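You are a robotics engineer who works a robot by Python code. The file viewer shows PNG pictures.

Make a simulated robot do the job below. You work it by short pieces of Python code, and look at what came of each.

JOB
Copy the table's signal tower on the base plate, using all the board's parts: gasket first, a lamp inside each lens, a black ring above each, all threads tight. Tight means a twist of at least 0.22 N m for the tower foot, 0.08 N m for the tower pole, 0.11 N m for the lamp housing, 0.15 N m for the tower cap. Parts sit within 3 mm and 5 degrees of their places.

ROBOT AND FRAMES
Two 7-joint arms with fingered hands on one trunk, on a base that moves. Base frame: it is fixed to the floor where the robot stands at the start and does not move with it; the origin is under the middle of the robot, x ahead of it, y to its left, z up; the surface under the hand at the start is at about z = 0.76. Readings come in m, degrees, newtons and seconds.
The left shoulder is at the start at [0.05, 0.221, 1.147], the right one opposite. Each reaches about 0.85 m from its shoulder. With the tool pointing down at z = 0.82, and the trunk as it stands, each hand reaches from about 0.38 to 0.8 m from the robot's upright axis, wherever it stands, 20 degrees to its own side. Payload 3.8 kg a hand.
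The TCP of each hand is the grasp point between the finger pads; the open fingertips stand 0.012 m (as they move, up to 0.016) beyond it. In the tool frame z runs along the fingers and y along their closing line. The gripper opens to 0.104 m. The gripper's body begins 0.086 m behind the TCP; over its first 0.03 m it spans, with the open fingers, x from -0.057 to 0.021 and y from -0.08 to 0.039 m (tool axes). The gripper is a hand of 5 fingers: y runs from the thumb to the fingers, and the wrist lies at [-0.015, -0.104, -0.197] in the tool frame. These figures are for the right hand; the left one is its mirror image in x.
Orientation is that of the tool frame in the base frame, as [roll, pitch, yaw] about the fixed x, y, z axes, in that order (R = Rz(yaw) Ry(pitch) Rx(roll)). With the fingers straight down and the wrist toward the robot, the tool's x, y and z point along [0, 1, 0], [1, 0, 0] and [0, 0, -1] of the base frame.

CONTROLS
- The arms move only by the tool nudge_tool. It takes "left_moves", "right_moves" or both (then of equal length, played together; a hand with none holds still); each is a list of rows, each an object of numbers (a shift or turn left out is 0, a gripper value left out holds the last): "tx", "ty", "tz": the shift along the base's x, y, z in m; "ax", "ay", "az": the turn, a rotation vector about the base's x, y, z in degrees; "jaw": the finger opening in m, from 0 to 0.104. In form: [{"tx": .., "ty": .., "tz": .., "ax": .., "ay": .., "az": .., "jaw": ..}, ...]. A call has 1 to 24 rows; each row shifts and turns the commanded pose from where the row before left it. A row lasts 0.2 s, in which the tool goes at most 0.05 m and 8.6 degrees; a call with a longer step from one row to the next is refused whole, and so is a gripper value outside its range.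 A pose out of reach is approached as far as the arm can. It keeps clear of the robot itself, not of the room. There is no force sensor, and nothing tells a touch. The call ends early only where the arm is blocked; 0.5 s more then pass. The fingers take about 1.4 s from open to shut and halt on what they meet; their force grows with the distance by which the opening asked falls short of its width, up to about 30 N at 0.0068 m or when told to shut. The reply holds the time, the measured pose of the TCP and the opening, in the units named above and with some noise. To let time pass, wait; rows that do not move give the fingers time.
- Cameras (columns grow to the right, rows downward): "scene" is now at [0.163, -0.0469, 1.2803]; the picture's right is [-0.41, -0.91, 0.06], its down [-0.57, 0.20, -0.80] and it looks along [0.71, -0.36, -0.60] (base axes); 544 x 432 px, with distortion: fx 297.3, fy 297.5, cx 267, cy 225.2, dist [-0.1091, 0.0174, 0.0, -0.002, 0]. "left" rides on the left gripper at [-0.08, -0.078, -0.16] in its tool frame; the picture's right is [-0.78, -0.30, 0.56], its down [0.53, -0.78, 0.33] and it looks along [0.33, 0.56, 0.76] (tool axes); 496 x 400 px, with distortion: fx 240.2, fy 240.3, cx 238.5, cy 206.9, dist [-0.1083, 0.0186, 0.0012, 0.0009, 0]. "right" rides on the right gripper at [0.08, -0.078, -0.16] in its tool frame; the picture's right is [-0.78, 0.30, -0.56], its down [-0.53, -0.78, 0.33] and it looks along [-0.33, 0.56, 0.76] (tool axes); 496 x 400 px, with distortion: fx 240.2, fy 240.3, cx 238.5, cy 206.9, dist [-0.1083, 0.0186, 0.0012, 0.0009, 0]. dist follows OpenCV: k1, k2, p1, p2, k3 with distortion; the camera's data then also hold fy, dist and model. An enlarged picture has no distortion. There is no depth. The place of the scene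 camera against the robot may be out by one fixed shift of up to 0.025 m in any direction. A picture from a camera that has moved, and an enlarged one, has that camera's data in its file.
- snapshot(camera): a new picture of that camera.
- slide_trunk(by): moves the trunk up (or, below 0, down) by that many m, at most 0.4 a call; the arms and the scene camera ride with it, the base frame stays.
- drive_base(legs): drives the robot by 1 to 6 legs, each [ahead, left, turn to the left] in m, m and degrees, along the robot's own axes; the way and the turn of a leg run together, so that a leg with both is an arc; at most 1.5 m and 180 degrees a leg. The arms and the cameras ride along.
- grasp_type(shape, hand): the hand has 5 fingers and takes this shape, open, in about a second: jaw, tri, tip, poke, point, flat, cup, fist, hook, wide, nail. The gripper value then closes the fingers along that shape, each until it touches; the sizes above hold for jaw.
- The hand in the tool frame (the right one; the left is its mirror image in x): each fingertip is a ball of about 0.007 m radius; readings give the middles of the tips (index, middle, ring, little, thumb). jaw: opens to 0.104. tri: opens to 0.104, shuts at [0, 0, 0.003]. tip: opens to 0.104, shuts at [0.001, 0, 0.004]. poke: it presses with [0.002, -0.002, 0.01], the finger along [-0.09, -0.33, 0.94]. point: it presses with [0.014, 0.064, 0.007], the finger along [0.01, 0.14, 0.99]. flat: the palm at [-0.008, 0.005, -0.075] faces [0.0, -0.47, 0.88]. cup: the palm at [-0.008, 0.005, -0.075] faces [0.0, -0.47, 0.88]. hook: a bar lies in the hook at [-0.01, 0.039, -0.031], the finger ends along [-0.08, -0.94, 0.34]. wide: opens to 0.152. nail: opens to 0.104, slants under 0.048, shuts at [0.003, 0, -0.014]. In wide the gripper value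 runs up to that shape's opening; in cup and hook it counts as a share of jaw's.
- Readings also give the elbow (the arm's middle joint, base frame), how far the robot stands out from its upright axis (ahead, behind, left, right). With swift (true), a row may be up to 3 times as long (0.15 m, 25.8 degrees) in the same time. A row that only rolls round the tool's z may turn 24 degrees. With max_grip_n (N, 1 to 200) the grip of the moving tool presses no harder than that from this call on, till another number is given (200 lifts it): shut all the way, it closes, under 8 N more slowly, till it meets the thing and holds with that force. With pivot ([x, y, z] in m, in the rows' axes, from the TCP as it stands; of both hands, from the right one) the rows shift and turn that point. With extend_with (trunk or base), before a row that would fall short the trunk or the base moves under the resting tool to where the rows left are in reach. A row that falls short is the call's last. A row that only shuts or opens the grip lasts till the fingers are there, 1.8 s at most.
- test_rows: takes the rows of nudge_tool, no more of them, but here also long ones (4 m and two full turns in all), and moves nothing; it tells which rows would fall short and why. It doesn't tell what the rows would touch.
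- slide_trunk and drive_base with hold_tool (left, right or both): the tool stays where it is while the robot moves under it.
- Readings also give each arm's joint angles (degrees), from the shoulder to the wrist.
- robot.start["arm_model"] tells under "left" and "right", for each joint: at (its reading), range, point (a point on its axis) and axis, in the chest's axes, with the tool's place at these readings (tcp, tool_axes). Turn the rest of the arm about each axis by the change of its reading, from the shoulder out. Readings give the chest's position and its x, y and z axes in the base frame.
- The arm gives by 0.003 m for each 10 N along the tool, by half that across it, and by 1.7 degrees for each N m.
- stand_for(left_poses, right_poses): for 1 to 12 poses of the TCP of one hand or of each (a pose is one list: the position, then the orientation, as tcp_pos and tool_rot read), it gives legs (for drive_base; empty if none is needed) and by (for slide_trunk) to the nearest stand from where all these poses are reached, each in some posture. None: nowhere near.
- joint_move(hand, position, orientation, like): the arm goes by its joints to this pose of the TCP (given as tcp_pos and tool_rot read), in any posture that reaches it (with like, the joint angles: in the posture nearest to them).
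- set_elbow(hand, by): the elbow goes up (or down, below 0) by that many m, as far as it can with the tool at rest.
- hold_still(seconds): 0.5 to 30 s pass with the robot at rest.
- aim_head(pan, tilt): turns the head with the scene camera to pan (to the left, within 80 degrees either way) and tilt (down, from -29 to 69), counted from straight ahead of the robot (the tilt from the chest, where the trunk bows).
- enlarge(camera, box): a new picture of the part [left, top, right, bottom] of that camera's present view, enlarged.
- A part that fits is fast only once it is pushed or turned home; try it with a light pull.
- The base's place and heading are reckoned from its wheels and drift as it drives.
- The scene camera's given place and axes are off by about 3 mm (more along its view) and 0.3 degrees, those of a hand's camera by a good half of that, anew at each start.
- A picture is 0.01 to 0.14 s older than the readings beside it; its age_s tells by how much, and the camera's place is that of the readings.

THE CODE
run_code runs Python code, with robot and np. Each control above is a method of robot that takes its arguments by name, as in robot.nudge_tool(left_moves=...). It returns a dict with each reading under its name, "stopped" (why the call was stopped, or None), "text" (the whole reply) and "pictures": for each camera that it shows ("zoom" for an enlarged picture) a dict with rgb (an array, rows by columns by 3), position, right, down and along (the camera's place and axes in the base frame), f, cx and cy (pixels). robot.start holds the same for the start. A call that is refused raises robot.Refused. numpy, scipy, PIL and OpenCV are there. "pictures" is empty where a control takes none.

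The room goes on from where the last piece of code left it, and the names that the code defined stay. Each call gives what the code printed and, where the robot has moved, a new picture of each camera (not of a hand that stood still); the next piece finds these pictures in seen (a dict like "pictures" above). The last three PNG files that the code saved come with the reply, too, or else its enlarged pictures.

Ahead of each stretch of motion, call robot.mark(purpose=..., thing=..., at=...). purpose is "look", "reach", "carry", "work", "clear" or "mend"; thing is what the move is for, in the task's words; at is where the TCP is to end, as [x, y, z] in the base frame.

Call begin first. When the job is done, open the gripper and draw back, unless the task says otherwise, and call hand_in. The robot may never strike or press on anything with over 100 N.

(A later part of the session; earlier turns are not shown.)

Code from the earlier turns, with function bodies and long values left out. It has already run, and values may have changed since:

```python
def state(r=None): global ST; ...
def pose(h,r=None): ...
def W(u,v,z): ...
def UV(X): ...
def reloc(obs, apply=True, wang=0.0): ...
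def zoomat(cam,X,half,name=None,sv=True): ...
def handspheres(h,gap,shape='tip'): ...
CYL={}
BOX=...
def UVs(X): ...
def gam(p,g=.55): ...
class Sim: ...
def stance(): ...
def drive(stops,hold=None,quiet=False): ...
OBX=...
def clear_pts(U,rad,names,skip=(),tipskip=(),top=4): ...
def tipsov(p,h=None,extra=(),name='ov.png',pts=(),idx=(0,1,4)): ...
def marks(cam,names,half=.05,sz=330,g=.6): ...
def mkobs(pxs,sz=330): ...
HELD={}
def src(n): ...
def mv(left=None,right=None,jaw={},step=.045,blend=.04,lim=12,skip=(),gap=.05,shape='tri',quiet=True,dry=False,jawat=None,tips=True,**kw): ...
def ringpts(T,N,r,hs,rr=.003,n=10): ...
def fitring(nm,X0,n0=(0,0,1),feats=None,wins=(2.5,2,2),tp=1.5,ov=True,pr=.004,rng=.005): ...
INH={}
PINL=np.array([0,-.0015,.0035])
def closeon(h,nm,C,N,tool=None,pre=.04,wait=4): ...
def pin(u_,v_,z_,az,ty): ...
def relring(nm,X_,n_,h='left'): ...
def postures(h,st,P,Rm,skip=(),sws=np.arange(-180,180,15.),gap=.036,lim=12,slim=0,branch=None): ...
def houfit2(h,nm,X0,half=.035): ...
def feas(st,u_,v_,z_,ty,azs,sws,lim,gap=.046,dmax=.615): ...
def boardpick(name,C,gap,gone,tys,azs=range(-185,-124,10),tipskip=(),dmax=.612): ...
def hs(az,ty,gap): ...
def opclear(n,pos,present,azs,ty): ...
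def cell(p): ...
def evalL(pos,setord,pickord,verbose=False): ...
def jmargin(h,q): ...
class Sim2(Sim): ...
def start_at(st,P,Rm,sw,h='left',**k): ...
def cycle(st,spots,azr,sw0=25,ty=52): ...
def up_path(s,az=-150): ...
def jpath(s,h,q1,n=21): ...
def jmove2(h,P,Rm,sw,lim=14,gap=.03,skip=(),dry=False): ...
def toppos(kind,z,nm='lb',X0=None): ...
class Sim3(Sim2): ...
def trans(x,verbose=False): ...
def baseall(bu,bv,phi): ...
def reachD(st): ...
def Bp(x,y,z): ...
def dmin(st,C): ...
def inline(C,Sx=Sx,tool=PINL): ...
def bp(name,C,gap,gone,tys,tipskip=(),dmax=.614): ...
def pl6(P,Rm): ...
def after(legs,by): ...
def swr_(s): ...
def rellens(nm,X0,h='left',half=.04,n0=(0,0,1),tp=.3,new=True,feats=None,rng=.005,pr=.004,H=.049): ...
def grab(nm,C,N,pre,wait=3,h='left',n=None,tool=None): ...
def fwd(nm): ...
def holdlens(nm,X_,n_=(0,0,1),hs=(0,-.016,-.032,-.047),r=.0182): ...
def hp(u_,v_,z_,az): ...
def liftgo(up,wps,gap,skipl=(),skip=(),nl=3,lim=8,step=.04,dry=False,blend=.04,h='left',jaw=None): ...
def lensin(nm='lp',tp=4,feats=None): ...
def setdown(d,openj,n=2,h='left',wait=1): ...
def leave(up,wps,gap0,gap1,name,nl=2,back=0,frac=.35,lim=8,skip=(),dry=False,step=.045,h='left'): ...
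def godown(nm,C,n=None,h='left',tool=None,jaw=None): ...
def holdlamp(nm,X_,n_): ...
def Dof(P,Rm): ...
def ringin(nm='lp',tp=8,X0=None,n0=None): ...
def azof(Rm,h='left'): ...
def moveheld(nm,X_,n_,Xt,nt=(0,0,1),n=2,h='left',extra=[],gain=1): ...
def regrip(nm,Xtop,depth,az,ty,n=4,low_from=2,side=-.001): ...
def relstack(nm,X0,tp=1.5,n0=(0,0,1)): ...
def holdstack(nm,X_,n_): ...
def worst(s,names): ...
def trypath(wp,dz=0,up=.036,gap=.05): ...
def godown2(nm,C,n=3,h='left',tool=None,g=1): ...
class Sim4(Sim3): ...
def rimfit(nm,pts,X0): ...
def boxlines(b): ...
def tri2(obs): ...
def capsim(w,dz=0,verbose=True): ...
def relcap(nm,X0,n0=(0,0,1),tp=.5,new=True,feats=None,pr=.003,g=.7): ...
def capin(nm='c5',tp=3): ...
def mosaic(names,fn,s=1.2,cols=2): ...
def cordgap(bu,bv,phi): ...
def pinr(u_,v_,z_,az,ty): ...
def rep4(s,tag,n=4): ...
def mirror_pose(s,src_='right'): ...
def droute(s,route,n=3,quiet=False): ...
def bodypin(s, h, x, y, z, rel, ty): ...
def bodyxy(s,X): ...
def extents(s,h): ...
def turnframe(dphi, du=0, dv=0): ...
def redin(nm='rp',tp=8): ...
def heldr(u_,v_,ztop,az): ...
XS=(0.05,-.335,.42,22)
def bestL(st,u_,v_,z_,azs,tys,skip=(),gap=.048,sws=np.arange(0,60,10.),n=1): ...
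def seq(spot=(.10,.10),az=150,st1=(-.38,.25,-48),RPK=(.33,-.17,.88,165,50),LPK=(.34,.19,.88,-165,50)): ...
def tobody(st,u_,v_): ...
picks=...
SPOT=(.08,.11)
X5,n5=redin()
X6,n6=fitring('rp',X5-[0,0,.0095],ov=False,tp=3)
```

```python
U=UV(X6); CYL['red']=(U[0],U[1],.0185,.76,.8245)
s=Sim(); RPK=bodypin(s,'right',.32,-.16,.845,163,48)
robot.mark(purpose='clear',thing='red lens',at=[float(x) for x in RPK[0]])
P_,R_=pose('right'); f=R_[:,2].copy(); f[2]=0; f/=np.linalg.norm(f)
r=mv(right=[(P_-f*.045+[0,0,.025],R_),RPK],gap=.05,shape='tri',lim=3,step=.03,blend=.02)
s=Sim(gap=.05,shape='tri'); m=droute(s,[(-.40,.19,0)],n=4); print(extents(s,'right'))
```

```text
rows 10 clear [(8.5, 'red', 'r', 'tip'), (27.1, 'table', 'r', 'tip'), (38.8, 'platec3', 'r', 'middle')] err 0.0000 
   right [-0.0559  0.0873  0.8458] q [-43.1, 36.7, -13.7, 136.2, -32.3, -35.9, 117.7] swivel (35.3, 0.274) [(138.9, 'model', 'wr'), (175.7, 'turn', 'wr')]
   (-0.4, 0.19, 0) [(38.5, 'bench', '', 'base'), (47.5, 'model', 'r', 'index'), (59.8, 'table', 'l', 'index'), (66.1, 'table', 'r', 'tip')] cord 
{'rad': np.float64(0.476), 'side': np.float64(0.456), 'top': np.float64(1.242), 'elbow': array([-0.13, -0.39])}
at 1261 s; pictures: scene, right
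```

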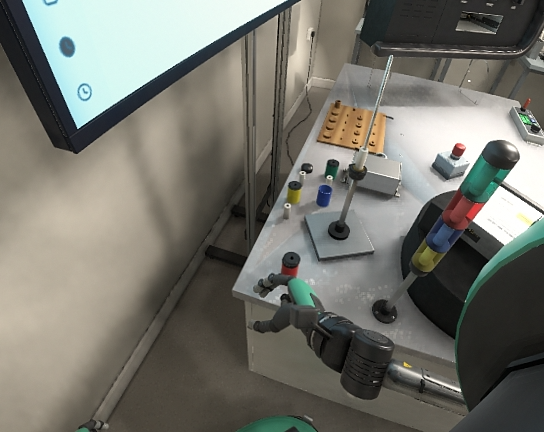

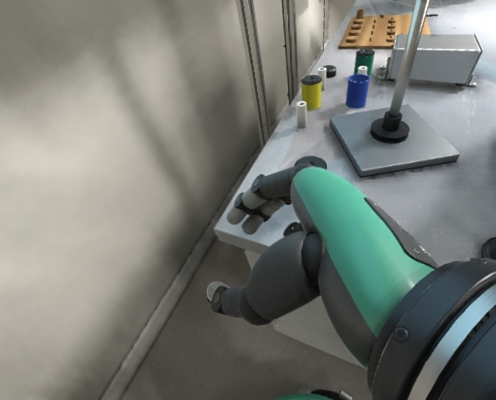

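```python
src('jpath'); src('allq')
s0=Sim4(gap=.046,shape='tip')
for (x,y,z,rel,ty) in [(.25,.44,.89,-175,50),(.28,.44,.89,-175,50),(.28,.46,.88,-185,52),(.26,.42,.88,-165,50),(.30,.44,.88,-170,52)]:
    Pp,Rp=bodypin(s0,'left',x,y,z,rel,ty)
    L=[(sw,q.round(0).tolist(),round(jmargin('left',q).min()),round(sc_)) for sw,q,c,sc_ in postures('left',s0.st,Pp,Rp,sws=np.arange(10,60,10.),branch=-1)]
    print((x,y,z,rel,ty),L)
```

```text
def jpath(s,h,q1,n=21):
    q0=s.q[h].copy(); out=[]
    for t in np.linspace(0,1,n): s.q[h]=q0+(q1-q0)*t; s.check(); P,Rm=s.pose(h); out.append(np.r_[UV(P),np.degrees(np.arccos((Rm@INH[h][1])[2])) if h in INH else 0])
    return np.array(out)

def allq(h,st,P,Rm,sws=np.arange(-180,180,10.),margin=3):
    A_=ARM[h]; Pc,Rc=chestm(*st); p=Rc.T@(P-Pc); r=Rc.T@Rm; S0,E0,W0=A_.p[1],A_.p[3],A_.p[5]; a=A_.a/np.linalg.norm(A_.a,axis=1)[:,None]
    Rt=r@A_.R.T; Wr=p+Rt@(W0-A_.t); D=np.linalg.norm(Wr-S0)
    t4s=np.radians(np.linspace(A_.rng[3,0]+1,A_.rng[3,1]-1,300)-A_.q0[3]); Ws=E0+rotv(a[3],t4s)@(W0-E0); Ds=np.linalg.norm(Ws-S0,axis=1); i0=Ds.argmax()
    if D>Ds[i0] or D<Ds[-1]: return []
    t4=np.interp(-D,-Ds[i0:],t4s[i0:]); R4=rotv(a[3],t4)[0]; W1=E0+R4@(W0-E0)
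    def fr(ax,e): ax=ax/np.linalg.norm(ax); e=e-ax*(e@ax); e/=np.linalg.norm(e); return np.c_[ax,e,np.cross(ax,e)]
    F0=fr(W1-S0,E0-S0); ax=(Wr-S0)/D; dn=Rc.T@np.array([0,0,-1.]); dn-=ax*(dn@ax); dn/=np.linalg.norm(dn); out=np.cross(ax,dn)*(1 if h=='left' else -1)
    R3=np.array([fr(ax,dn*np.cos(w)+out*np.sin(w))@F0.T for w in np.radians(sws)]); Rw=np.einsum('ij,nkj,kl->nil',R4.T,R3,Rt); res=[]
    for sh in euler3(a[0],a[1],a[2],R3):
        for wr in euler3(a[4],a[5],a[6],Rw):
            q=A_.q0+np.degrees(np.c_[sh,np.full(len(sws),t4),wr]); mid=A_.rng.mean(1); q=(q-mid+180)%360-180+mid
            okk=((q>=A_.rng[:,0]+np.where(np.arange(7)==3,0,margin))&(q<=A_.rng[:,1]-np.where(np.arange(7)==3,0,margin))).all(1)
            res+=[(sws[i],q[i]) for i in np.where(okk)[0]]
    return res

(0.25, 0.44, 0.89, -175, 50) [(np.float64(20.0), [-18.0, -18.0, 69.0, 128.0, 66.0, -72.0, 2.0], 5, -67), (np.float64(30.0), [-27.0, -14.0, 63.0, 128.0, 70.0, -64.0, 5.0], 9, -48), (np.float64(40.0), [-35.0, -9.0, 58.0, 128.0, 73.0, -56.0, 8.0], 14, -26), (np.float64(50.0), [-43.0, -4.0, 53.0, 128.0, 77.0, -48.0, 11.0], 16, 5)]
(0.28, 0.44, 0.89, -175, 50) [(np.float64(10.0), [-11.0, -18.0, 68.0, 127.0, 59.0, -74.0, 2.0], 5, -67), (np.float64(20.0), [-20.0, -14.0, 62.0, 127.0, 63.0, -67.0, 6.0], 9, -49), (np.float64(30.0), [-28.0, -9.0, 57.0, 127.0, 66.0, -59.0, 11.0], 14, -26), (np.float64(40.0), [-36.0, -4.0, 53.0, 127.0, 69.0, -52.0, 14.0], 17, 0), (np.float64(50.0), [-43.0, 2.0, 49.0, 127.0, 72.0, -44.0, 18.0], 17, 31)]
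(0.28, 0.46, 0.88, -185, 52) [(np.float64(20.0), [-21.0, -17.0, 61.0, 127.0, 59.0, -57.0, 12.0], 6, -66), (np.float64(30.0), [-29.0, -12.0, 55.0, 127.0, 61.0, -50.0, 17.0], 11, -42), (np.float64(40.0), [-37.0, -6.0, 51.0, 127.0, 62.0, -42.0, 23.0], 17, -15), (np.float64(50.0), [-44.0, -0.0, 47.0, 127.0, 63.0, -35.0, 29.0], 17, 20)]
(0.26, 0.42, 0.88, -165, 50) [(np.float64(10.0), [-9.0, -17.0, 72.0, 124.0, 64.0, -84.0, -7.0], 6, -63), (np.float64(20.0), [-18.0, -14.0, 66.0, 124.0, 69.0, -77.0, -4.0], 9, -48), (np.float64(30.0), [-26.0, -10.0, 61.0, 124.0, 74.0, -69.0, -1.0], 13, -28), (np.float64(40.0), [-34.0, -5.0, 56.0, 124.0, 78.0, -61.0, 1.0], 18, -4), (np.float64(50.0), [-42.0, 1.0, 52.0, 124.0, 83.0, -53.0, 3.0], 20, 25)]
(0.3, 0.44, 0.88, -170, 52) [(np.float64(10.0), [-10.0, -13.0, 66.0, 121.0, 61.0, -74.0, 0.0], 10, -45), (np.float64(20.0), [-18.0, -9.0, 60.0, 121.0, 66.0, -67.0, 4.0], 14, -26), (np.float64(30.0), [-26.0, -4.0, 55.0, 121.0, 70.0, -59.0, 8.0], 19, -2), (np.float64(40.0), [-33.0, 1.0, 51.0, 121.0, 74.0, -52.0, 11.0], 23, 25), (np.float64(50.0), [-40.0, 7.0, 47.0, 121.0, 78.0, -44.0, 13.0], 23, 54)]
at 1261 s; pictures: none, as the robot has not moved
```

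```python
INH.pop('right',None); HELD.clear()
s=Sim(gap=.046,shape='tip'); LPK=bodypin(s,'left',.30,.44,.885,-170,52)
sj=jmove2('left',*LPK,42,gap=.046,dry=True); sj.worst={}
droute(sj,[(-.40,.19,0),(-.385,.25,20),(-.335,.42,22)],n=4); print(UV(sj.pose('left')[0]))
sj.trunk('t',.05); rep4(sj,'trunk')
sj.arms('y',left=[pin(.20,.04,.87,-175,55),pin(.322,.0465,.85,-180,55)]); rep4(sj,'yellow hover',5)
sj.skip=('yellow',); sj.arms('y',left=[pin(.322,.0465,.7995,-180,55)]); rep4(sj,'yellow',5)
```

```text
[-35.   3.  50. 122.  74. -50.  12.] [[-0.339, -0.14, 0.571, 12.14], [-0.408, -0.204, 0.616, 7.048], [-0.463, -0.256, 0.686, 5.241], [-0.501, -0.291, 0.779, 11.932], [-0.519, -0.301, 0.887, 19.855]] [(67.6, 'wall', 'index'), (221.1, 'bench', 'elbow'), (258.5, 'benchtop', 'elbow')] self -35.1
   (-0.4, 0.19, 0) [(29.3, 'wall', 'l', 'palm'), (38.5, 'bench', '', 'base'), (48.8, 'model', 'r', 'index'), (70.0, 'red', 'r', 'index')] cord 
   (-0.385, 0.25, 20) [(75.6, 'screen', 'l', 'cam'), (94.4, 'table', 'r', 'tip'), (96.1, 'bench', 'r', 'elbow'), (98.0, 'wall', 'l', 'palm')] cord 
   (-0.335, 0.42, 22) [(52.7, 'red', 'l', 'tip'), (70.5, 'cab', '', 'base'), (75.9, 'screen', 'l', 'cam'), (98.0, 'bench', 'r', 'elbow')] cord 
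[0.1082 0.1213 0.8871]
trunk err 0.0000 [(24.6, 'red', 'l', 'tip'), (70.5, 'cab', '', 'base'), (83.5, 'table', 'l', 'little'), (84.0, 'platec3', 'l', 'tip')] self {'l': 29.5, 'r': 23.8} sw 43.6 34.4 L [0.11 0.12 0.86] [-35.   2.  51. 122.  76. -50.  11.] R [-0.1   0.69  0.81]
yellow hover err 0.0000 [(25.4, 'red', 'l', 'tip'), (26.5, 'yellow', 'l', 'tip'), (42.8, 'lampa', 'l', 'little'), (53.1, 'blue', 'l', 'tip'), (60.1, 'lampb', 'l', 'tip')] self {'l': 30.2, 'r': 23.8} sw 7.0 34.4 L [0.32 0.04 0.85] [  5.   8.  47.  96.  23. -41.  48.] R [-0.1   0.69  0.81]
yellow err 0.0000 [(10.6, 'lampa', 'l', 'thumb'), (24.4, 'table', 'l', 'little'), (38.7, 'blue', 'l', 'tip'), (40.8, 'platec0', 'l', 'thumb'), (44.7, 'lampb', 'l', 'tip')] self {'l': 57.4, 'r': 23.8} sw 8.7 34.4 L [0.32 0.04 0.8 ] [  4.   8.  45.  88.  27. -33.  45.] R [-0.1   0.69  0.81]
at 1261 s; pictures: none, as the robot has not moved
```

```python
s=Sim(gap=.046,shape='tip'); LPK=bodypin(s,'left',.29,.42,.895,-170,52)
sj=jmove2('left',*LPK,42,gap=.046,dry=True); sj.worst={}
m=droute(sj,[(-.395,.205,0),(-.385,.26,21),(-.335,.42,22)],n=3)
if m>30:
    robot.mark(purpose='reach',thing='yellow lens',at=[float(x) for x in W(.322,.0465,.80)])
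    jmove2('left',*LPK,42,gap=.046)
    state(robot.aim_head(pan=38,tilt=36))
    r=drive([(-.395,.205,0),(-.385,.26,21)])
    marks('scene',['tcorner','rodtip','boss'],half=.06)
```

```text
[-37.  -1.  50. 127.  73. -51.  13.] [[-0.339, -0.14, 0.571, 12.14], [-0.404, -0.201, 0.621, 6.492], [-0.458, -0.249, 0.694, 5.54], [-0.495, -0.278, 0.79, 12.517], [-0.511, -0.281, 0.897, 19.855]] [(86.3, 'wall', 'index'), (207.5, 'bench', 'elbow'), (245.6, 'benchtop', 'elbow')] self -35.1
   (-0.395, 0.205, 0) [(39.2, 'bench', '', 'base'), (42.4, 'model', 'r', 'index'), (58.9, 'wall', 'l', 'palm')] cord 
   (-0.385, 0.26, 21) [(65.6, 'screen', 'l', 'cam'), (92.3, 'table', 'r', 'tip'), (94.8, 'bench', 'r', 'elbow')] cord 
   (-0.335, 0.42, 22) [(60.4, 'red', 'l', 'little'), (70.5, 'cab', '', 'base'), (72.2, 'screen', 'l', 'cam')] cord 
[-37.  -1.  50. 127.  73. -51.  13.] [[-0.339, -0.14, 0.571, 12.14], [-0.404, -0.201, 0.621, 6.492], [-0.458, -0.249, 0.694, 5.54], [-0.495, -0.278, 0.79, 12.517], [-0.511, -0.281, 0.897, 19.855]] [(86.3, 'wall', 'index'), (207.5, 'bench', 'elbow'), (245.6, 'benchtop', 'elbow')] self -35.1
None 1263.1 [-37.6, -0.4, 50.0, 126.5, 73.2, -50.4, 13.3] (42.9, 0.262) [-0.5113 -0.2787  0.8977] [(209.2, 'bench', 'elbow'), (210.1, 'wall', 'wr')]
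stance [ 0.08  -0.383  0.26  22.533] t 1268.8 None
at 1269 s; pictures: scene, right, left, a.png
```

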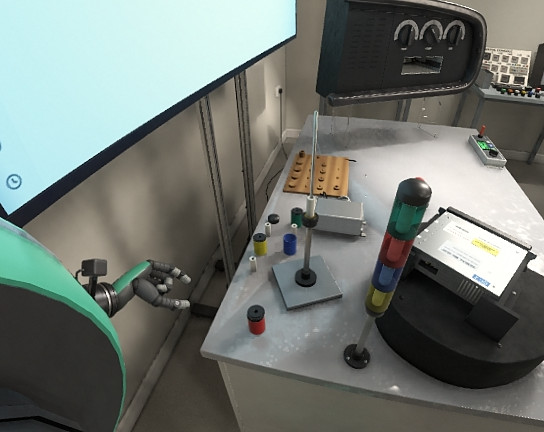

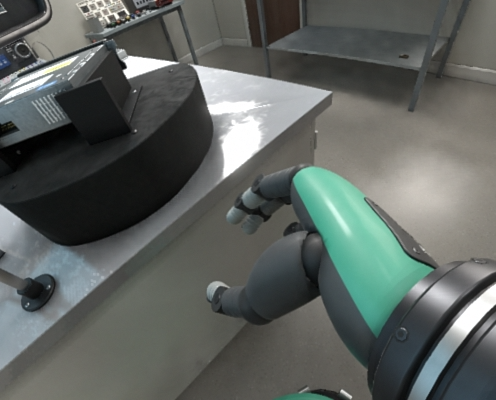

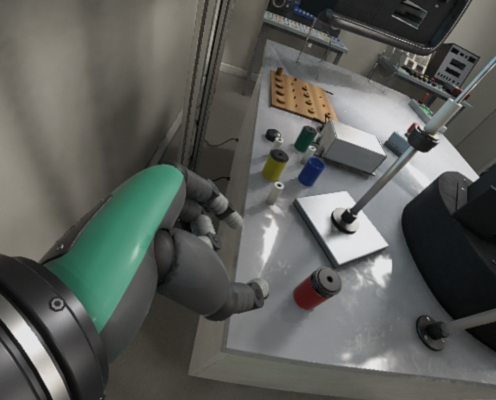

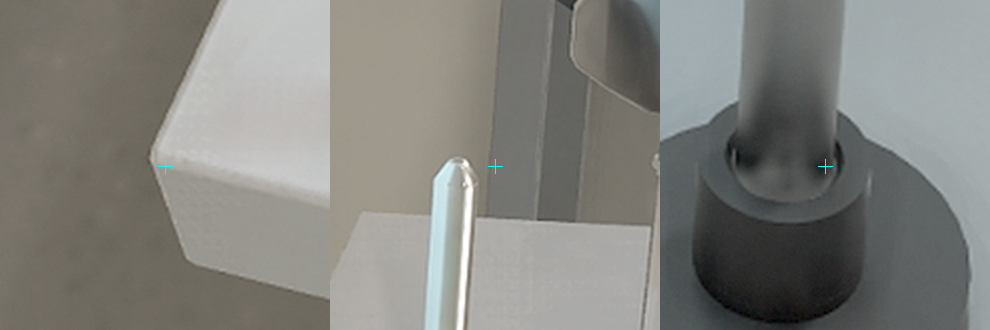

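```python
reloc(mkobs([(153,157),(458,159),(784,160)])); print(stance())
s=Sim(gap=.046,shape='tip'); m=droute(s,[(-.335,.42,22)],n=4)
if m>30:
    r=drive([(-.335,.42,22)])
    marks('scene',['tcorner','rodtip','boss','estop'],half=.06)
```

```text
base uv [-0.3831  0.2596] -> [-0.3853  0.2588] dang 0.56 res mm [1.2 0.2 1.5]
(0.08000000000000002, np.float64(-0.3853428447075377), np.float64(0.25875136949928634), np.float64(23.089432882074277))
   (-0.335, 0.42, 22) [(59.2, 'red', 'l', 'little'), (70.5, 'cab', '', 'base'), (76.3, 'screen', 'l', 'cam'), (95.5, 'bench', 'r', 'elbow')] cord 
stance [ 0.08  -0.336  0.421 21.789] t 1270.4 None
at 1270 s; pictures: scene, right, left, a.png
```

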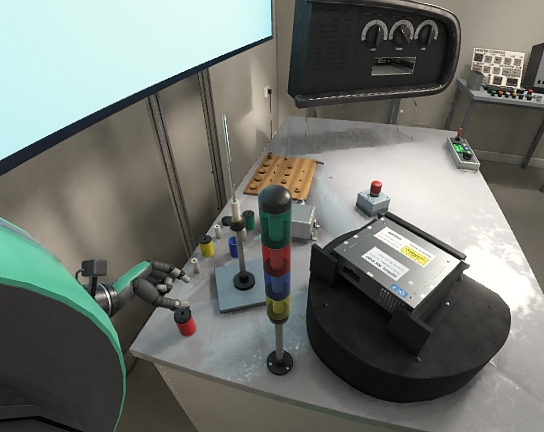

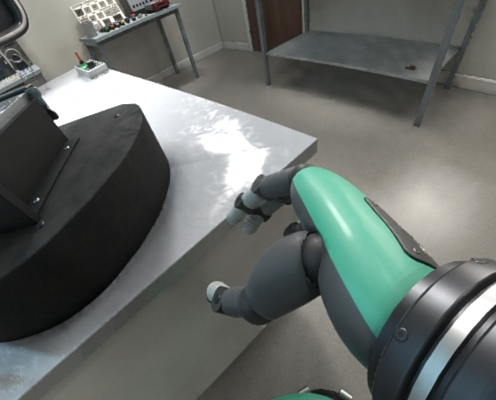

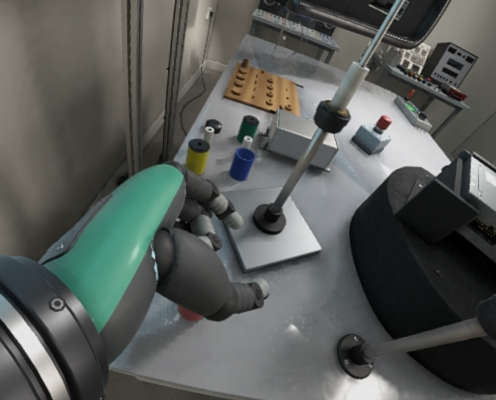

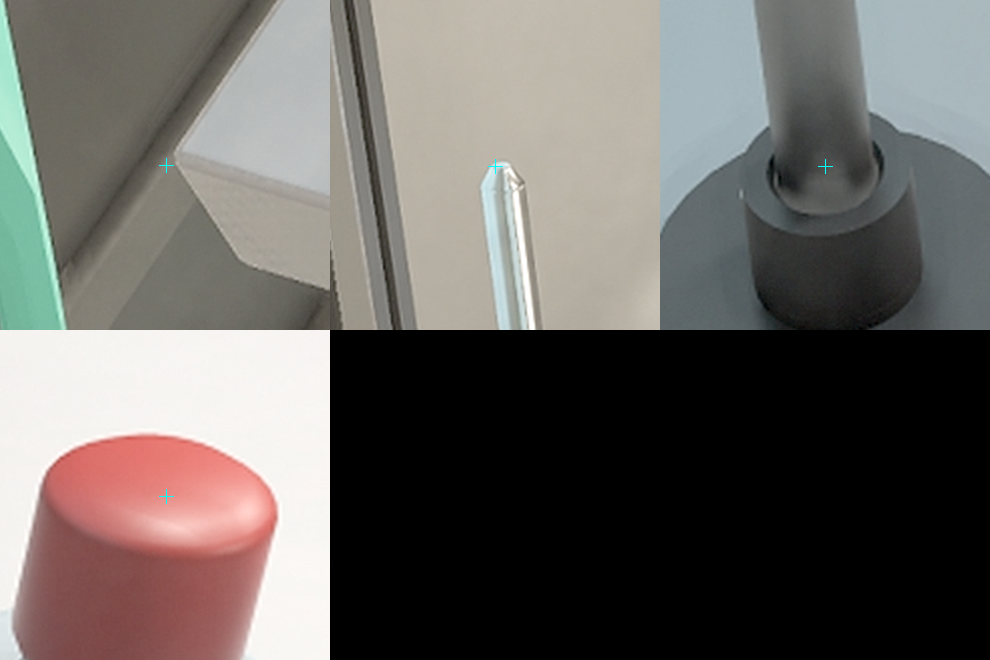

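```python
reloc(mkobs([(176,158),(502,165),(827,168),(160,492)])); print(stance())
zoomat('scene',W(.059,.3245,1.075),.13,'m1')
zoomat('scene',W(.2346,.188,.99),.05,'m2')
Xy=W(.3224,.0465,.8165)
zoomat('left',Xy,.05,'y0',sv=False); Xy,ny=fitring('y0',Xy,tp=.3,rng=.01); print(UV(Xy))
```

```text
base uv [-0.3355  0.4208] -> [-0.3368  0.4195] dang 0.11 res mm [0.7 0.3 0.9 0.4]
(0.08000000000000002, np.float64(-0.3367861450417412), np.float64(0.419527473596064), np.float64(21.89540454394438))
axisfit [0.3201 0.0472 0.8176] tilt(u,v) deg [-0.3  0.1] n 142 mad px 0.15
[0.3201 0.0472 0.8176]
at 1270 s; pictures: m1.png, m2.png, ov.png
```

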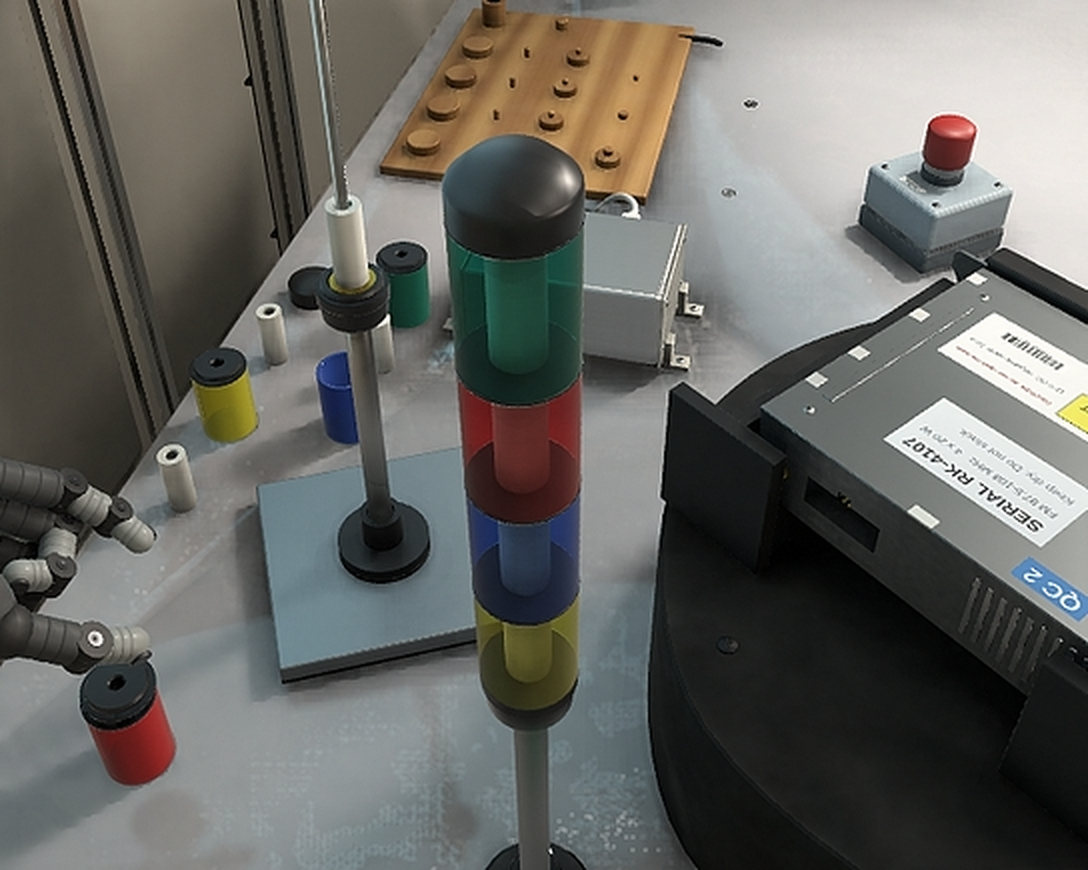

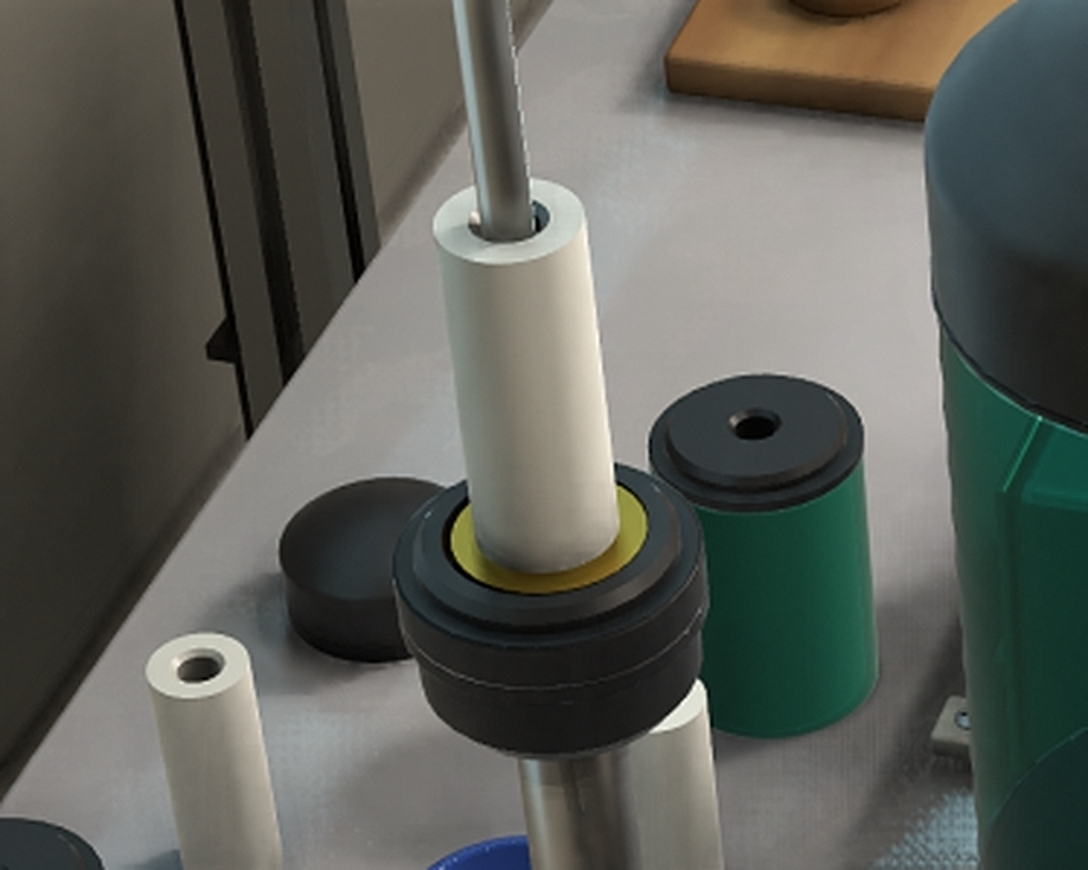

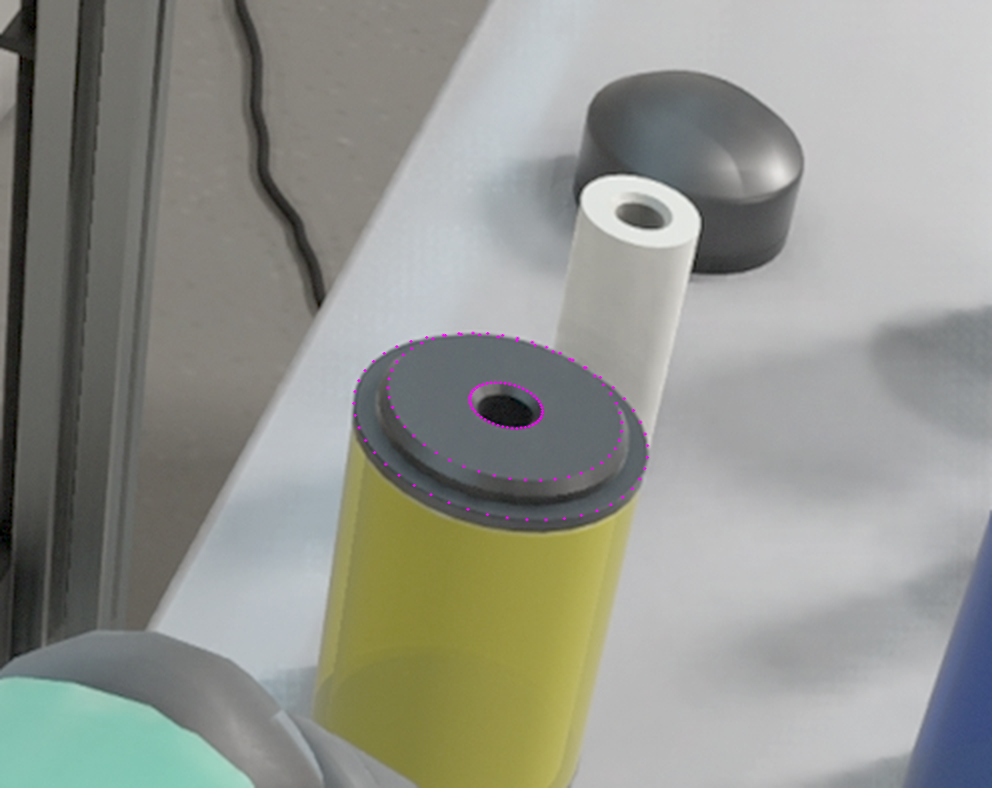

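```python
AXU=(.2346,.1885); AX=W(*AXU,0)[:2]
Nty=lambda ty:np.array([-np.sin(np.radians(ty)),0,-np.cos(np.radians(ty))])
def nomstack(ty=55,up=.0162):
    INH['left']=(PINL+Nty(ty)*up,Nty(ty)); return {'left':ringpts(*INH['left'],.0183,(-.004,-.02,-.036,-.051))}
TOW=('rod','tl1','housing','pole')
for lf in (.08,.05):
  for azr in (-150,-160):
    s=Sim4(gap=.048,shape='tip'); s.trunk('t',lf); print('lift',lf,'az',azr)
    s.arms('y',left=[pin(.20,.05,.875,-175,55),pin(.320,.047,.842,-180,55)]); rep4(s,' hover',3)
    s.skip=('yellow',); s.arms('y',left=[pin(.320,.047,.8005,-180,55)]); rep4(s,' yellow',3)
    s.held=nomstack(); s.gap=.034; s.arms('up',left=[hp(.320,.047,.87,-180)]); s.worst={}
    s.arms('go',left=[hp(.27,.08,1.08,-162),hp(.228,.13,1.258,azr),hp(*AXU,1.258,azr)]); rep4(s,' rod',4)
    s.skip=('yellow',)+TOW; s.arms('dn',left=[hp(*AXU,1.028,azr)]); rep4(s,' down',4); s.arep()
```

```text
lift 0.08 az -150
 hover err 0.0000 [(20.1, 'yellow', 'l', 'tip'), (36.7, 'lampa', 'l', 'little'), (48.4, 'blue', 'l', 'tip')] self {'l': 14.8, 'r': 25.1} sw 3.5 35.7 L [0.32 0.04 0.84] [  6.   6.  47.  89.  25. -35.  42.] R [-0.1   0.69  0.84]
 yellow err 0.0000 [(10.7, 'lampa', 'l', 'thumb'), (25.3, 'table', 'l', 'little'), (39.0, 'blue', 'l', 'tip')] self {'l': 50.8, 'r': 25.1} sw 5.9 35.7 L [0.32 0.04 0.8 ] [  5.   8.  45.  81.  30. -28.  39.] R [-0.1   0.69  0.84]
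 rod err 0.0000 [(12.3, 'rod', 'l', 'held'), (42.9, 'screen', 'l', 'wrist'), (49.0, 'lampa', 'l', 'held'), (50.8, 'blue', 'l', 'held')] self {'l': 51.5, 'r': 25.1} sw 19.6 35.7 L [0.23 0.19 1.24] [ 20.  43.  41. 125.  54. -95.  69.] R [-0.1   0.69  0.84]
 down err 0.0000 [(72.5, 'cab', '', 'base'), (110.5, 'bench', 'r', 'elbow'), (111.1, 'table', 'r', 'tip'), (112.3, 'screen', 'l', 'wrist')] self {'l': 81.8, 'r': 25.1} sw 17.6 35.7 L [0.23 0.19 1.01] [ -6.  13.  42. 125.  46. -67.  43.] R [-0.1   0.69  0.84]
   arm: [(43.1, 'screen', 'wr', 'go'), (49.6, 'red', 'wr', 'y'), (95.4, 'table', 'wr', 'y'), (107.6, 'lampa', 'wr', 'y')] sw (2.9, 42.9) jm (15, np.int64(4))
lift 0.08 az -160
 hover err 0.0000 [(20.1, 'yellow', 'l', 'tip'), (36.7, 'lampa', 'l', 'little'), (48.4, 'blue', 'l', 'tip')] self {'l': 14.8, 'r': 25.1} sw 3.5 35.7 L [0.32 0.04 0.84] [  6.   6.  47.  89.  25. -35.  42.] R [-0.1   0.69  0.84]
 yellow err 0.0000 [(10.7, 'lampa', 'l', 'thumb'), (25.3, 'table', 'l', 'little'), (39.0, 'blue', 'l', 'tip')] self {'l': 50.8, 'r': 25.1} sw 5.9 35.7 L [0.32 0.04 0.8 ] [  5.   8.  45.  81.  30. -28.  39.] R [-0.1   0.69  0.84]
 rod err 0.0000 [(12.1, 'rod', 'l', 'held'), (44.1, 'screen', 'l', 'wrist'), (49.0, 'lampa', 'l', 'held'), (50.8, 'blue', 'l', 'held')] self {'l': 51.5, 'r': 25.1} sw 21.1 35.7 L [0.23 0.19 1.24] [ 21.  42.  37. 130.  43. -98.  77.] R [-0.1   0.69  0.84]
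 down err 0.0000 [(72.5, 'cab', '', 'base'), (110.5, 'bench', 'r', 'elbow'), (111.1, 'table', 'r', 'tip'), (114.3, 'model', 'l', 'cam')] self {'l': 74.4, 'r': 25.1} sw 19.3 35.7 L [0.23 0.19 1.01] [-10.  12.  38. 130.  32. -62.  58.] R [-0.1   0.69  0.84]
   arm: [(44.3, 'screen', 'wr', 'go'), (49.6, 'red', 'wr', 'y'), (95.4, 'table', 'wr', 'y'), (107.6, 'lampa', 'wr', 'y')] sw (2.9, 42.9) jm (9, np.int64(4))
lift 0.05 az -150
 hover err 0.0000 [(20.1, 'yellow', 'l', 'tip'), (31.2, 'red', 'l', 'little'), (36.6, 'lampa', 'l', 'little')] self {'l': 13.1, 'r': 24.5} sw 6.7 34.8 L [0.32 0.04 0.84] [  5.   8.  46.  95.  23. -40.  47.] R [-0.1   0.69  0.81]
 yellow err 0.0000 [(10.7, 'lampa', 'l', 'thumb'), (25.3, 'table', 'l', 'little'), (39.0, 'blue', 'l', 'tip')] self {'l': 55.7, 'r': 24.5} sw 8.2 34.8 L [0.32 0.04 0.8 ] [  4.   8.  45.  88.  26. -33.  45.] R [-0.1   0.69  0.81]
 rod err 0.0000 [(12.3, 'rod', 'l', 'held'), (42.9, 'screen', 'l', 'wrist'), (49.0, 'lampa', 'l', 'held'), (50.8, 'blue', 'l', 'held')] self {'l': 60.9, 'r': 24.5} sw 23.6 34.8 L [0.23 0.19 1.24] [ 23.  51.  41. 123.  59. -96.  73.] R [-0.1   0.69  0.81]
 down err 0.0000 [(72.5, 'cab', '', 'base'), (87.7, 'bench', 'r', 'elbow'), (93.0, 'table', 'r', 'tip'), (101.0, 'screen', 'l', 'fore')] self {'l': 101.1, 'r': 24.5} sw 20.2 34.8 L [0.23 0.19 1.01] [ -5.  17.  44. 128.  48. -70.  48.] R [-0.1   0.69  0.81]
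   arm: [(43.1, 'screen', 'wr', 'go'), (49.6, 'red', 'wr', 'y'), (95.3, 'table', 'wr', 'y'), (107.6, 'lampa', 'wr', 'y')] sw (6.3, 44.7) jm (14, np.int64(4))
lift 0.05 az -160
 hover err 0.0000 [(20.1, 'yellow', 'l', 'tip'), (31.2, 'red', 'l', 'little'), (36.6, 'lampa', 'l', 'little')] self {'l': 13.1, 'r': 24.5} sw 6.7 34.8 L [0.32 0.04 0.84] [  5.   8.  46.  95.  23. -40.  47.] R [-0.1   0.69  0.81]
 yellow err 0.0000 [(10.7, 'lampa', 'l', 'thumb'), (25.3, 'table', 'l', 'little'), (39.0, 'blue', 'l', 'tip')] self {'l': 55.7, 'r': 24.5} sw 8.2 34.8 L [0.32 0.04 0.8 ] [  4.   8.  45.  88.  26. -33.  45.] R [-0.1   0.69  0.81]
 rod err 0.0000 [(12.1, 'rod', 'l', 'held'), (44.1, 'screen', 'l', 'wrist'), (49.0, 'lampa', 'l', 'held'), (50.8, 'blue', 'l', 'held')] self {'l': 60.9, 'r': 24.5} sw 26.3 34.8 L [0.23 0.19 1.24] [ 23.  51.  38. 129.  49. -99.  82.] R [-0.1   0.69  0.81]
 down err 0.0000 [(72.5, 'cab', '', 'base'), (87.7, 'bench', 'r', 'elbow'), (93.0, 'table', 'r', 'tip'), (112.7, 'screen', 'l', 'fore')] self {'l': 96.9, 'r': 24.5} sw 22.7 34.8 L [0.23 0.19 1.01] [ -9.  17.  40. 133.  34. -67.  62.] R [-0.1   0.69  0.81]
   arm: [(44.3, 'screen', 'wr', 'go'), (49.6, 'red', 'wr', 'y'), (95.3, 'table', 'wr', 'y'), (107.6, 'lampa', 'wr', 'y')] sw (6.3, 44.7) jm (8, np.int64(4))
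at 1270 s; pictures: none, as the robot has not moved
```

```python
HELD.clear(); U=UV(Xy)
robot.mark(purpose='reach',thing='yellow lens',at=[float(x) for x in W(U[0],U[1],.8005)])
r=mv(left=[pin(.21,.055,.875,-175,55),pin(U[0]+.001,U[1],.843,-180,55)],gap=.048,shape='tip',lim=10,jaw={'left':.048})
Xy1,ny=relstack('y1',Xy,tp=.3)
```

```text
rows 8 clear [(20.8, 'yellow', 'l', 'tip'), (37.2, 'lampa', 'l', 'little'), (48.4, 'blue', 'l', 'tip')] err 0.0000 
   left [0.3223 0.0457 0.8452] q [-1.7, 16.0, 36.7, 88.0, 21.0, -30.9, 61.5] swivel (20.1, 0.193) [(84.3, 'red', 'wr'), (114.9, 'housing', 'wr')]
axisfit [0.3214 0.047  0.8165] tilt(u,v) deg [0.3 0. ] n 106 mad px 0.32
centre in tool [28.3 -4.2 18.1] axis [-0.821 -0.    -0.571] | nominal pinch: up 31.6 side 4.1 along 2.7 | tips up [31.7 32.4] side [3.7 3.4] gap 0.0476 t 1272.3
at 1272 s; pictures: scene, left, ov.png
```

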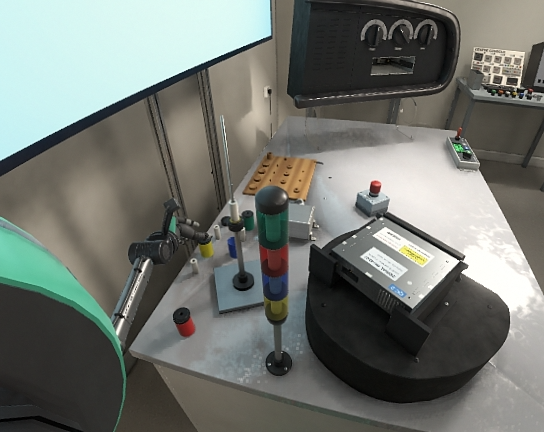

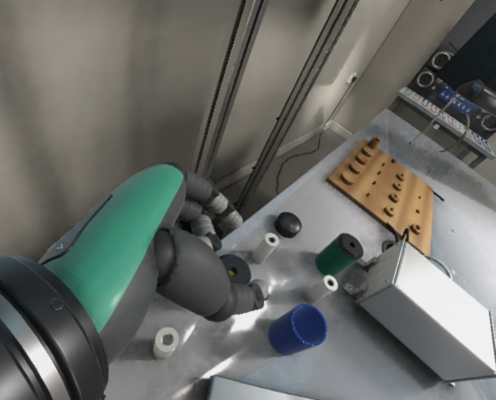

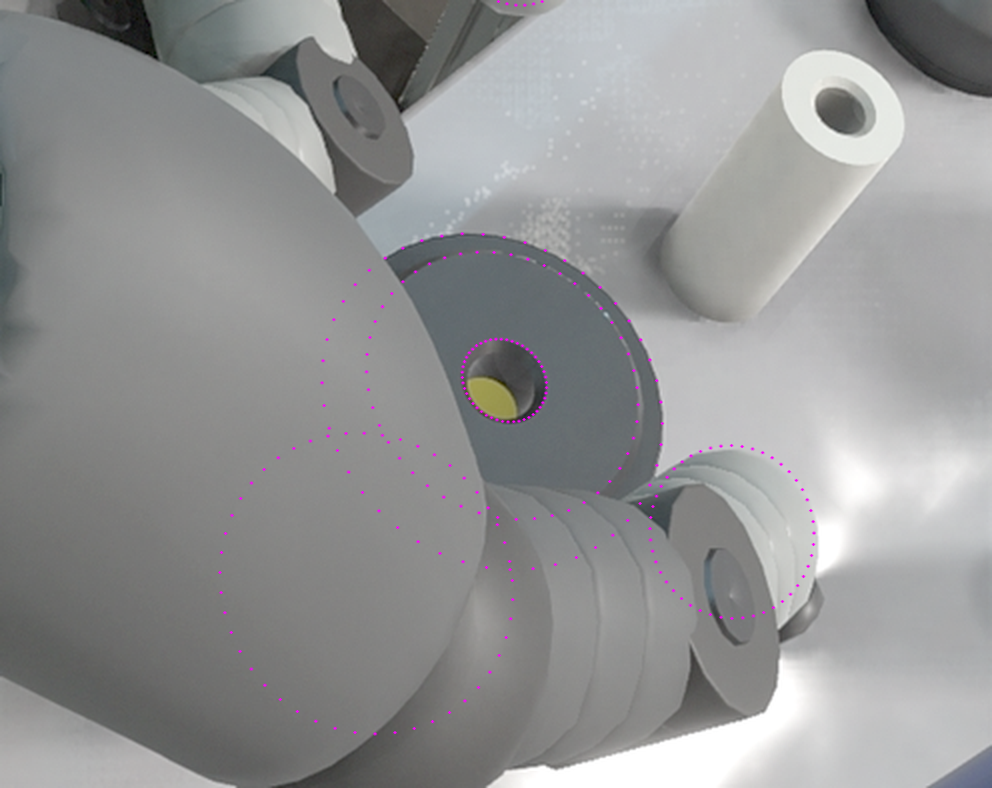

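```python
r=godown2('y1',Xy1-[0,0,.017],n=4)
Xy2,ny=relstack('y2',Xy1,tp=.3)
```

```text
shift [ -4.4   2.5 -44.4]
1273.7 None [(44.0, 'red', 'wr'), (91.8, 'table', 'wr')]
axisfit [0.3197 0.0474 0.8169] tilt(u,v) deg [0.1 0.1] n 148 mad px 0.12
centre in tool [-10.6  -0.1  -4.8] axis [-0.818 -0.002 -0.575] | nominal pinch: up -13.4 side 0.7 along -1.4 | tips up [-13.2 -12.6] side [ 0.2 -0.1] gap 0.0476 t 1273.7
at 1274 s; pictures: scene, left, ov.png
```

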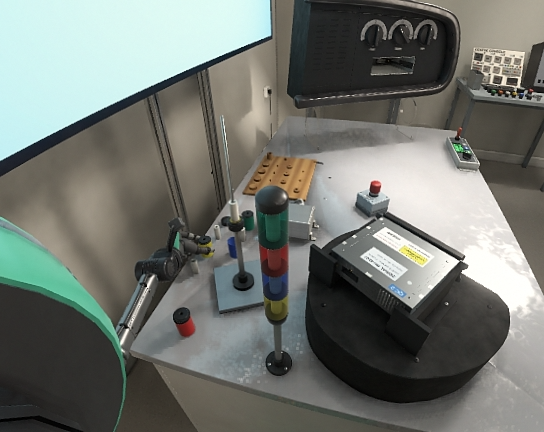

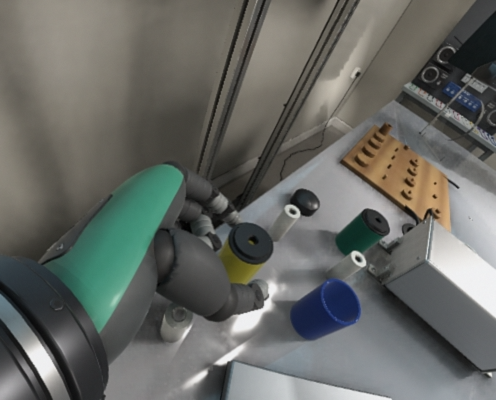

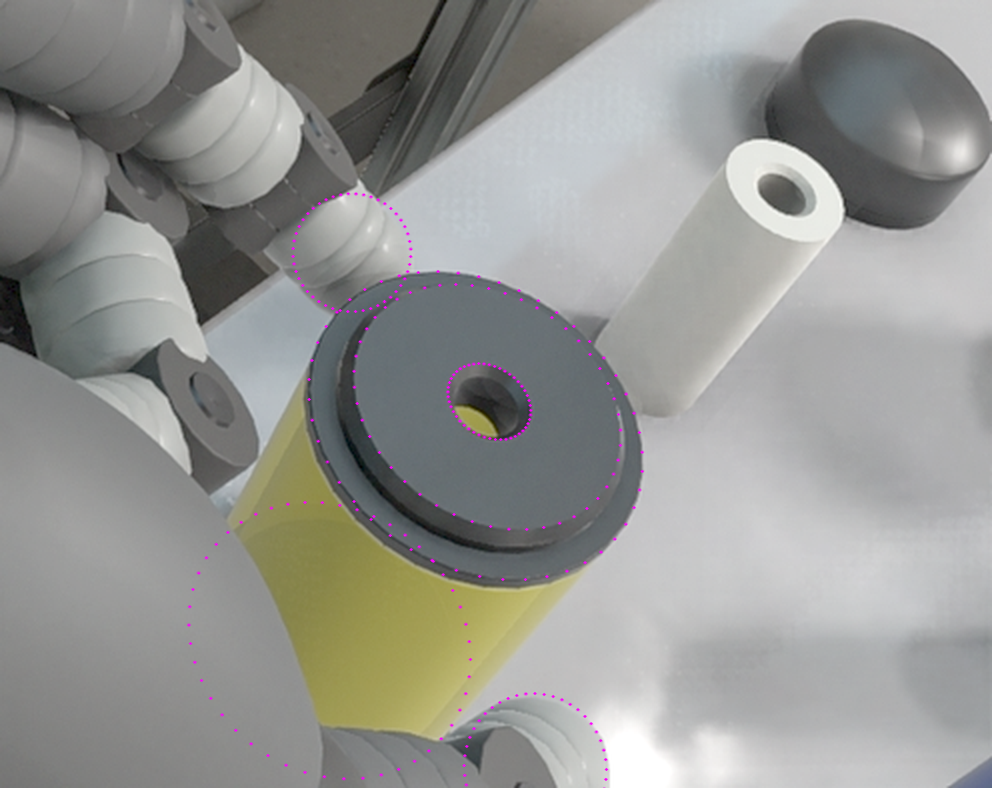

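```python
r=closeon('left','y2',Xy2-[0,0,.017]+fwd('y2')*.0004,3,pre=.042,wait=3)
Xy3,ny3=relstack('y3',Xy2,tp=3)
```

```text
shift [1.1 0.9 0.5]
1275.3 0.0324 [[0.0, 0.0231, 0.0039], [-0.0002, -0.0253, 0.0034], [0.0085, -0.0037, -0.0534]] None
axisfit [0.3184 0.0493 0.818 ] tilt(u,v) deg [ 0.3 -0.1] n 147 mad px 0.13
centre in tool [-9.7 -2.3 -4.6] axis [-0.819  0.003 -0.574] | nominal pinch: up -12.6 side 1.1 along 0.8 | tips up [-12.7 -12.4] side [1.4 1.1] gap 0.0324 t 1275.3
at 1275 s; pictures: scene, left, ov.png
```

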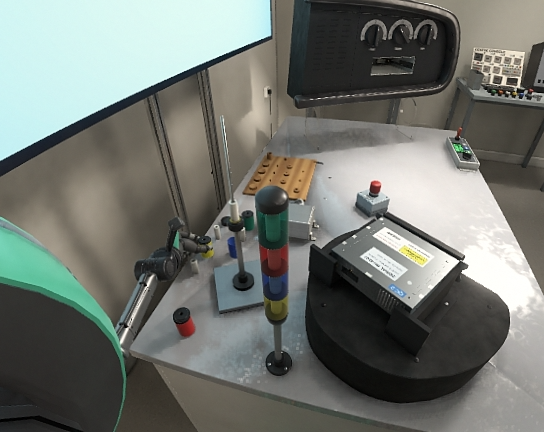

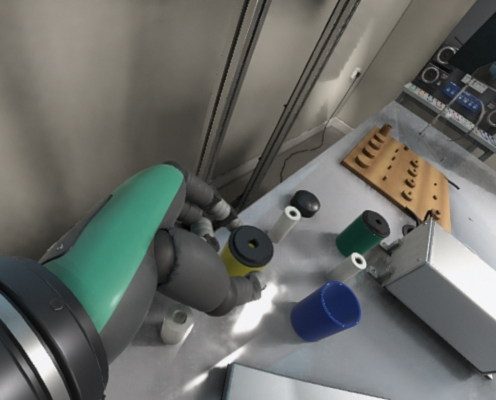

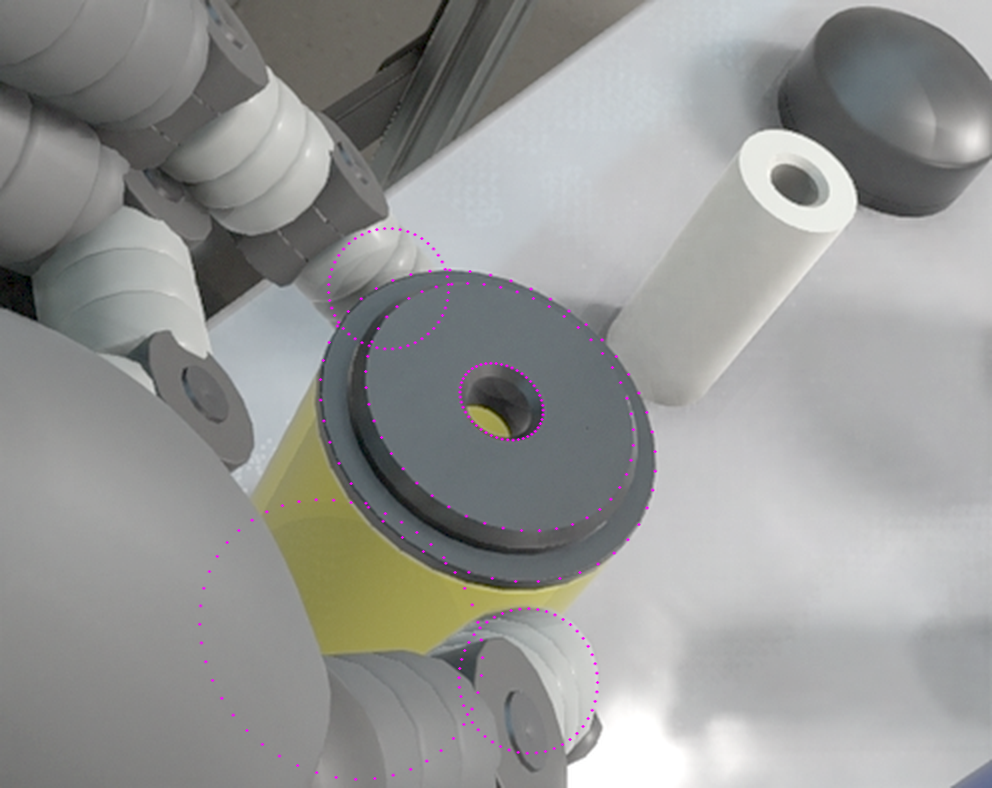

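```python
holdstack('y3',Xy3,[0,0,1.]); CYL.pop('yellow')
robot.mark(purpose='carry',thing='yellow lens with its black ring',at=[float(x) for x in W(*AXU,1.012)])
U=UV(Xy3)
def torod(U,az0,ztop,zend,azr=-150,gap=.034,dry=False,skipl=('table',),lim=8,up=.05):
    wps=[hp(.26,.085,1.06,(az0+azr)/2),hp(.195,.15,ztop+.006,azr),hp(*AXU,ztop+.004,azr)]
    r=liftgo(up,wps,gap,skipl=skipl,nl=3,lim=lim,step=.045,blend=.03,dry=dry)
    return r
r=torod(U,-180,1.258,1.225)
X_,n_=ringin('lp'); print(UV(X_))
zoomat('scene',W(*AXU,1.2),.07,'sz')
```

```text
rows 16 lift [(18.2, 'lampa', 'little'), (40.2, 'blue', 'tip')] go [(16.9, 'rod', 'held'), (24.6, 'screen', 'elbow'), (45.9, 'lampa', 'held')] err 0.0000 q [ -1.  59.  49. 124.  66. -80.  78.] jm 20.0 sw 41.6 
   [0.235  0.1846 1.2448] q [-4.1, 59.3, 50.3, 124.5, 65.9, -78.2, 78.4] gap 0.0327 (43.6, 0.259) [(19.9, 'screen', 'elbow'), (191.2, 'model', 'shoulder')] 1279.0
axisfit [0.2348 0.1875 1.2605] tilt(u,v) deg [-0.1  0.6] n 142 mad px 0.13
centre in tool [-9.8 -2.  -4.6] axis [-0.821 -0.006 -0.571] | nominal pinch: up -12.7 side 1.1 along 0.5 | tips up [-13.  -12.3] side [1.8 1.1] gap 0.0327 t 1279.0
[0.2348 0.1875 1.2605]
at 1279 s; pictures: scene, left, ov.png, sz.png
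```

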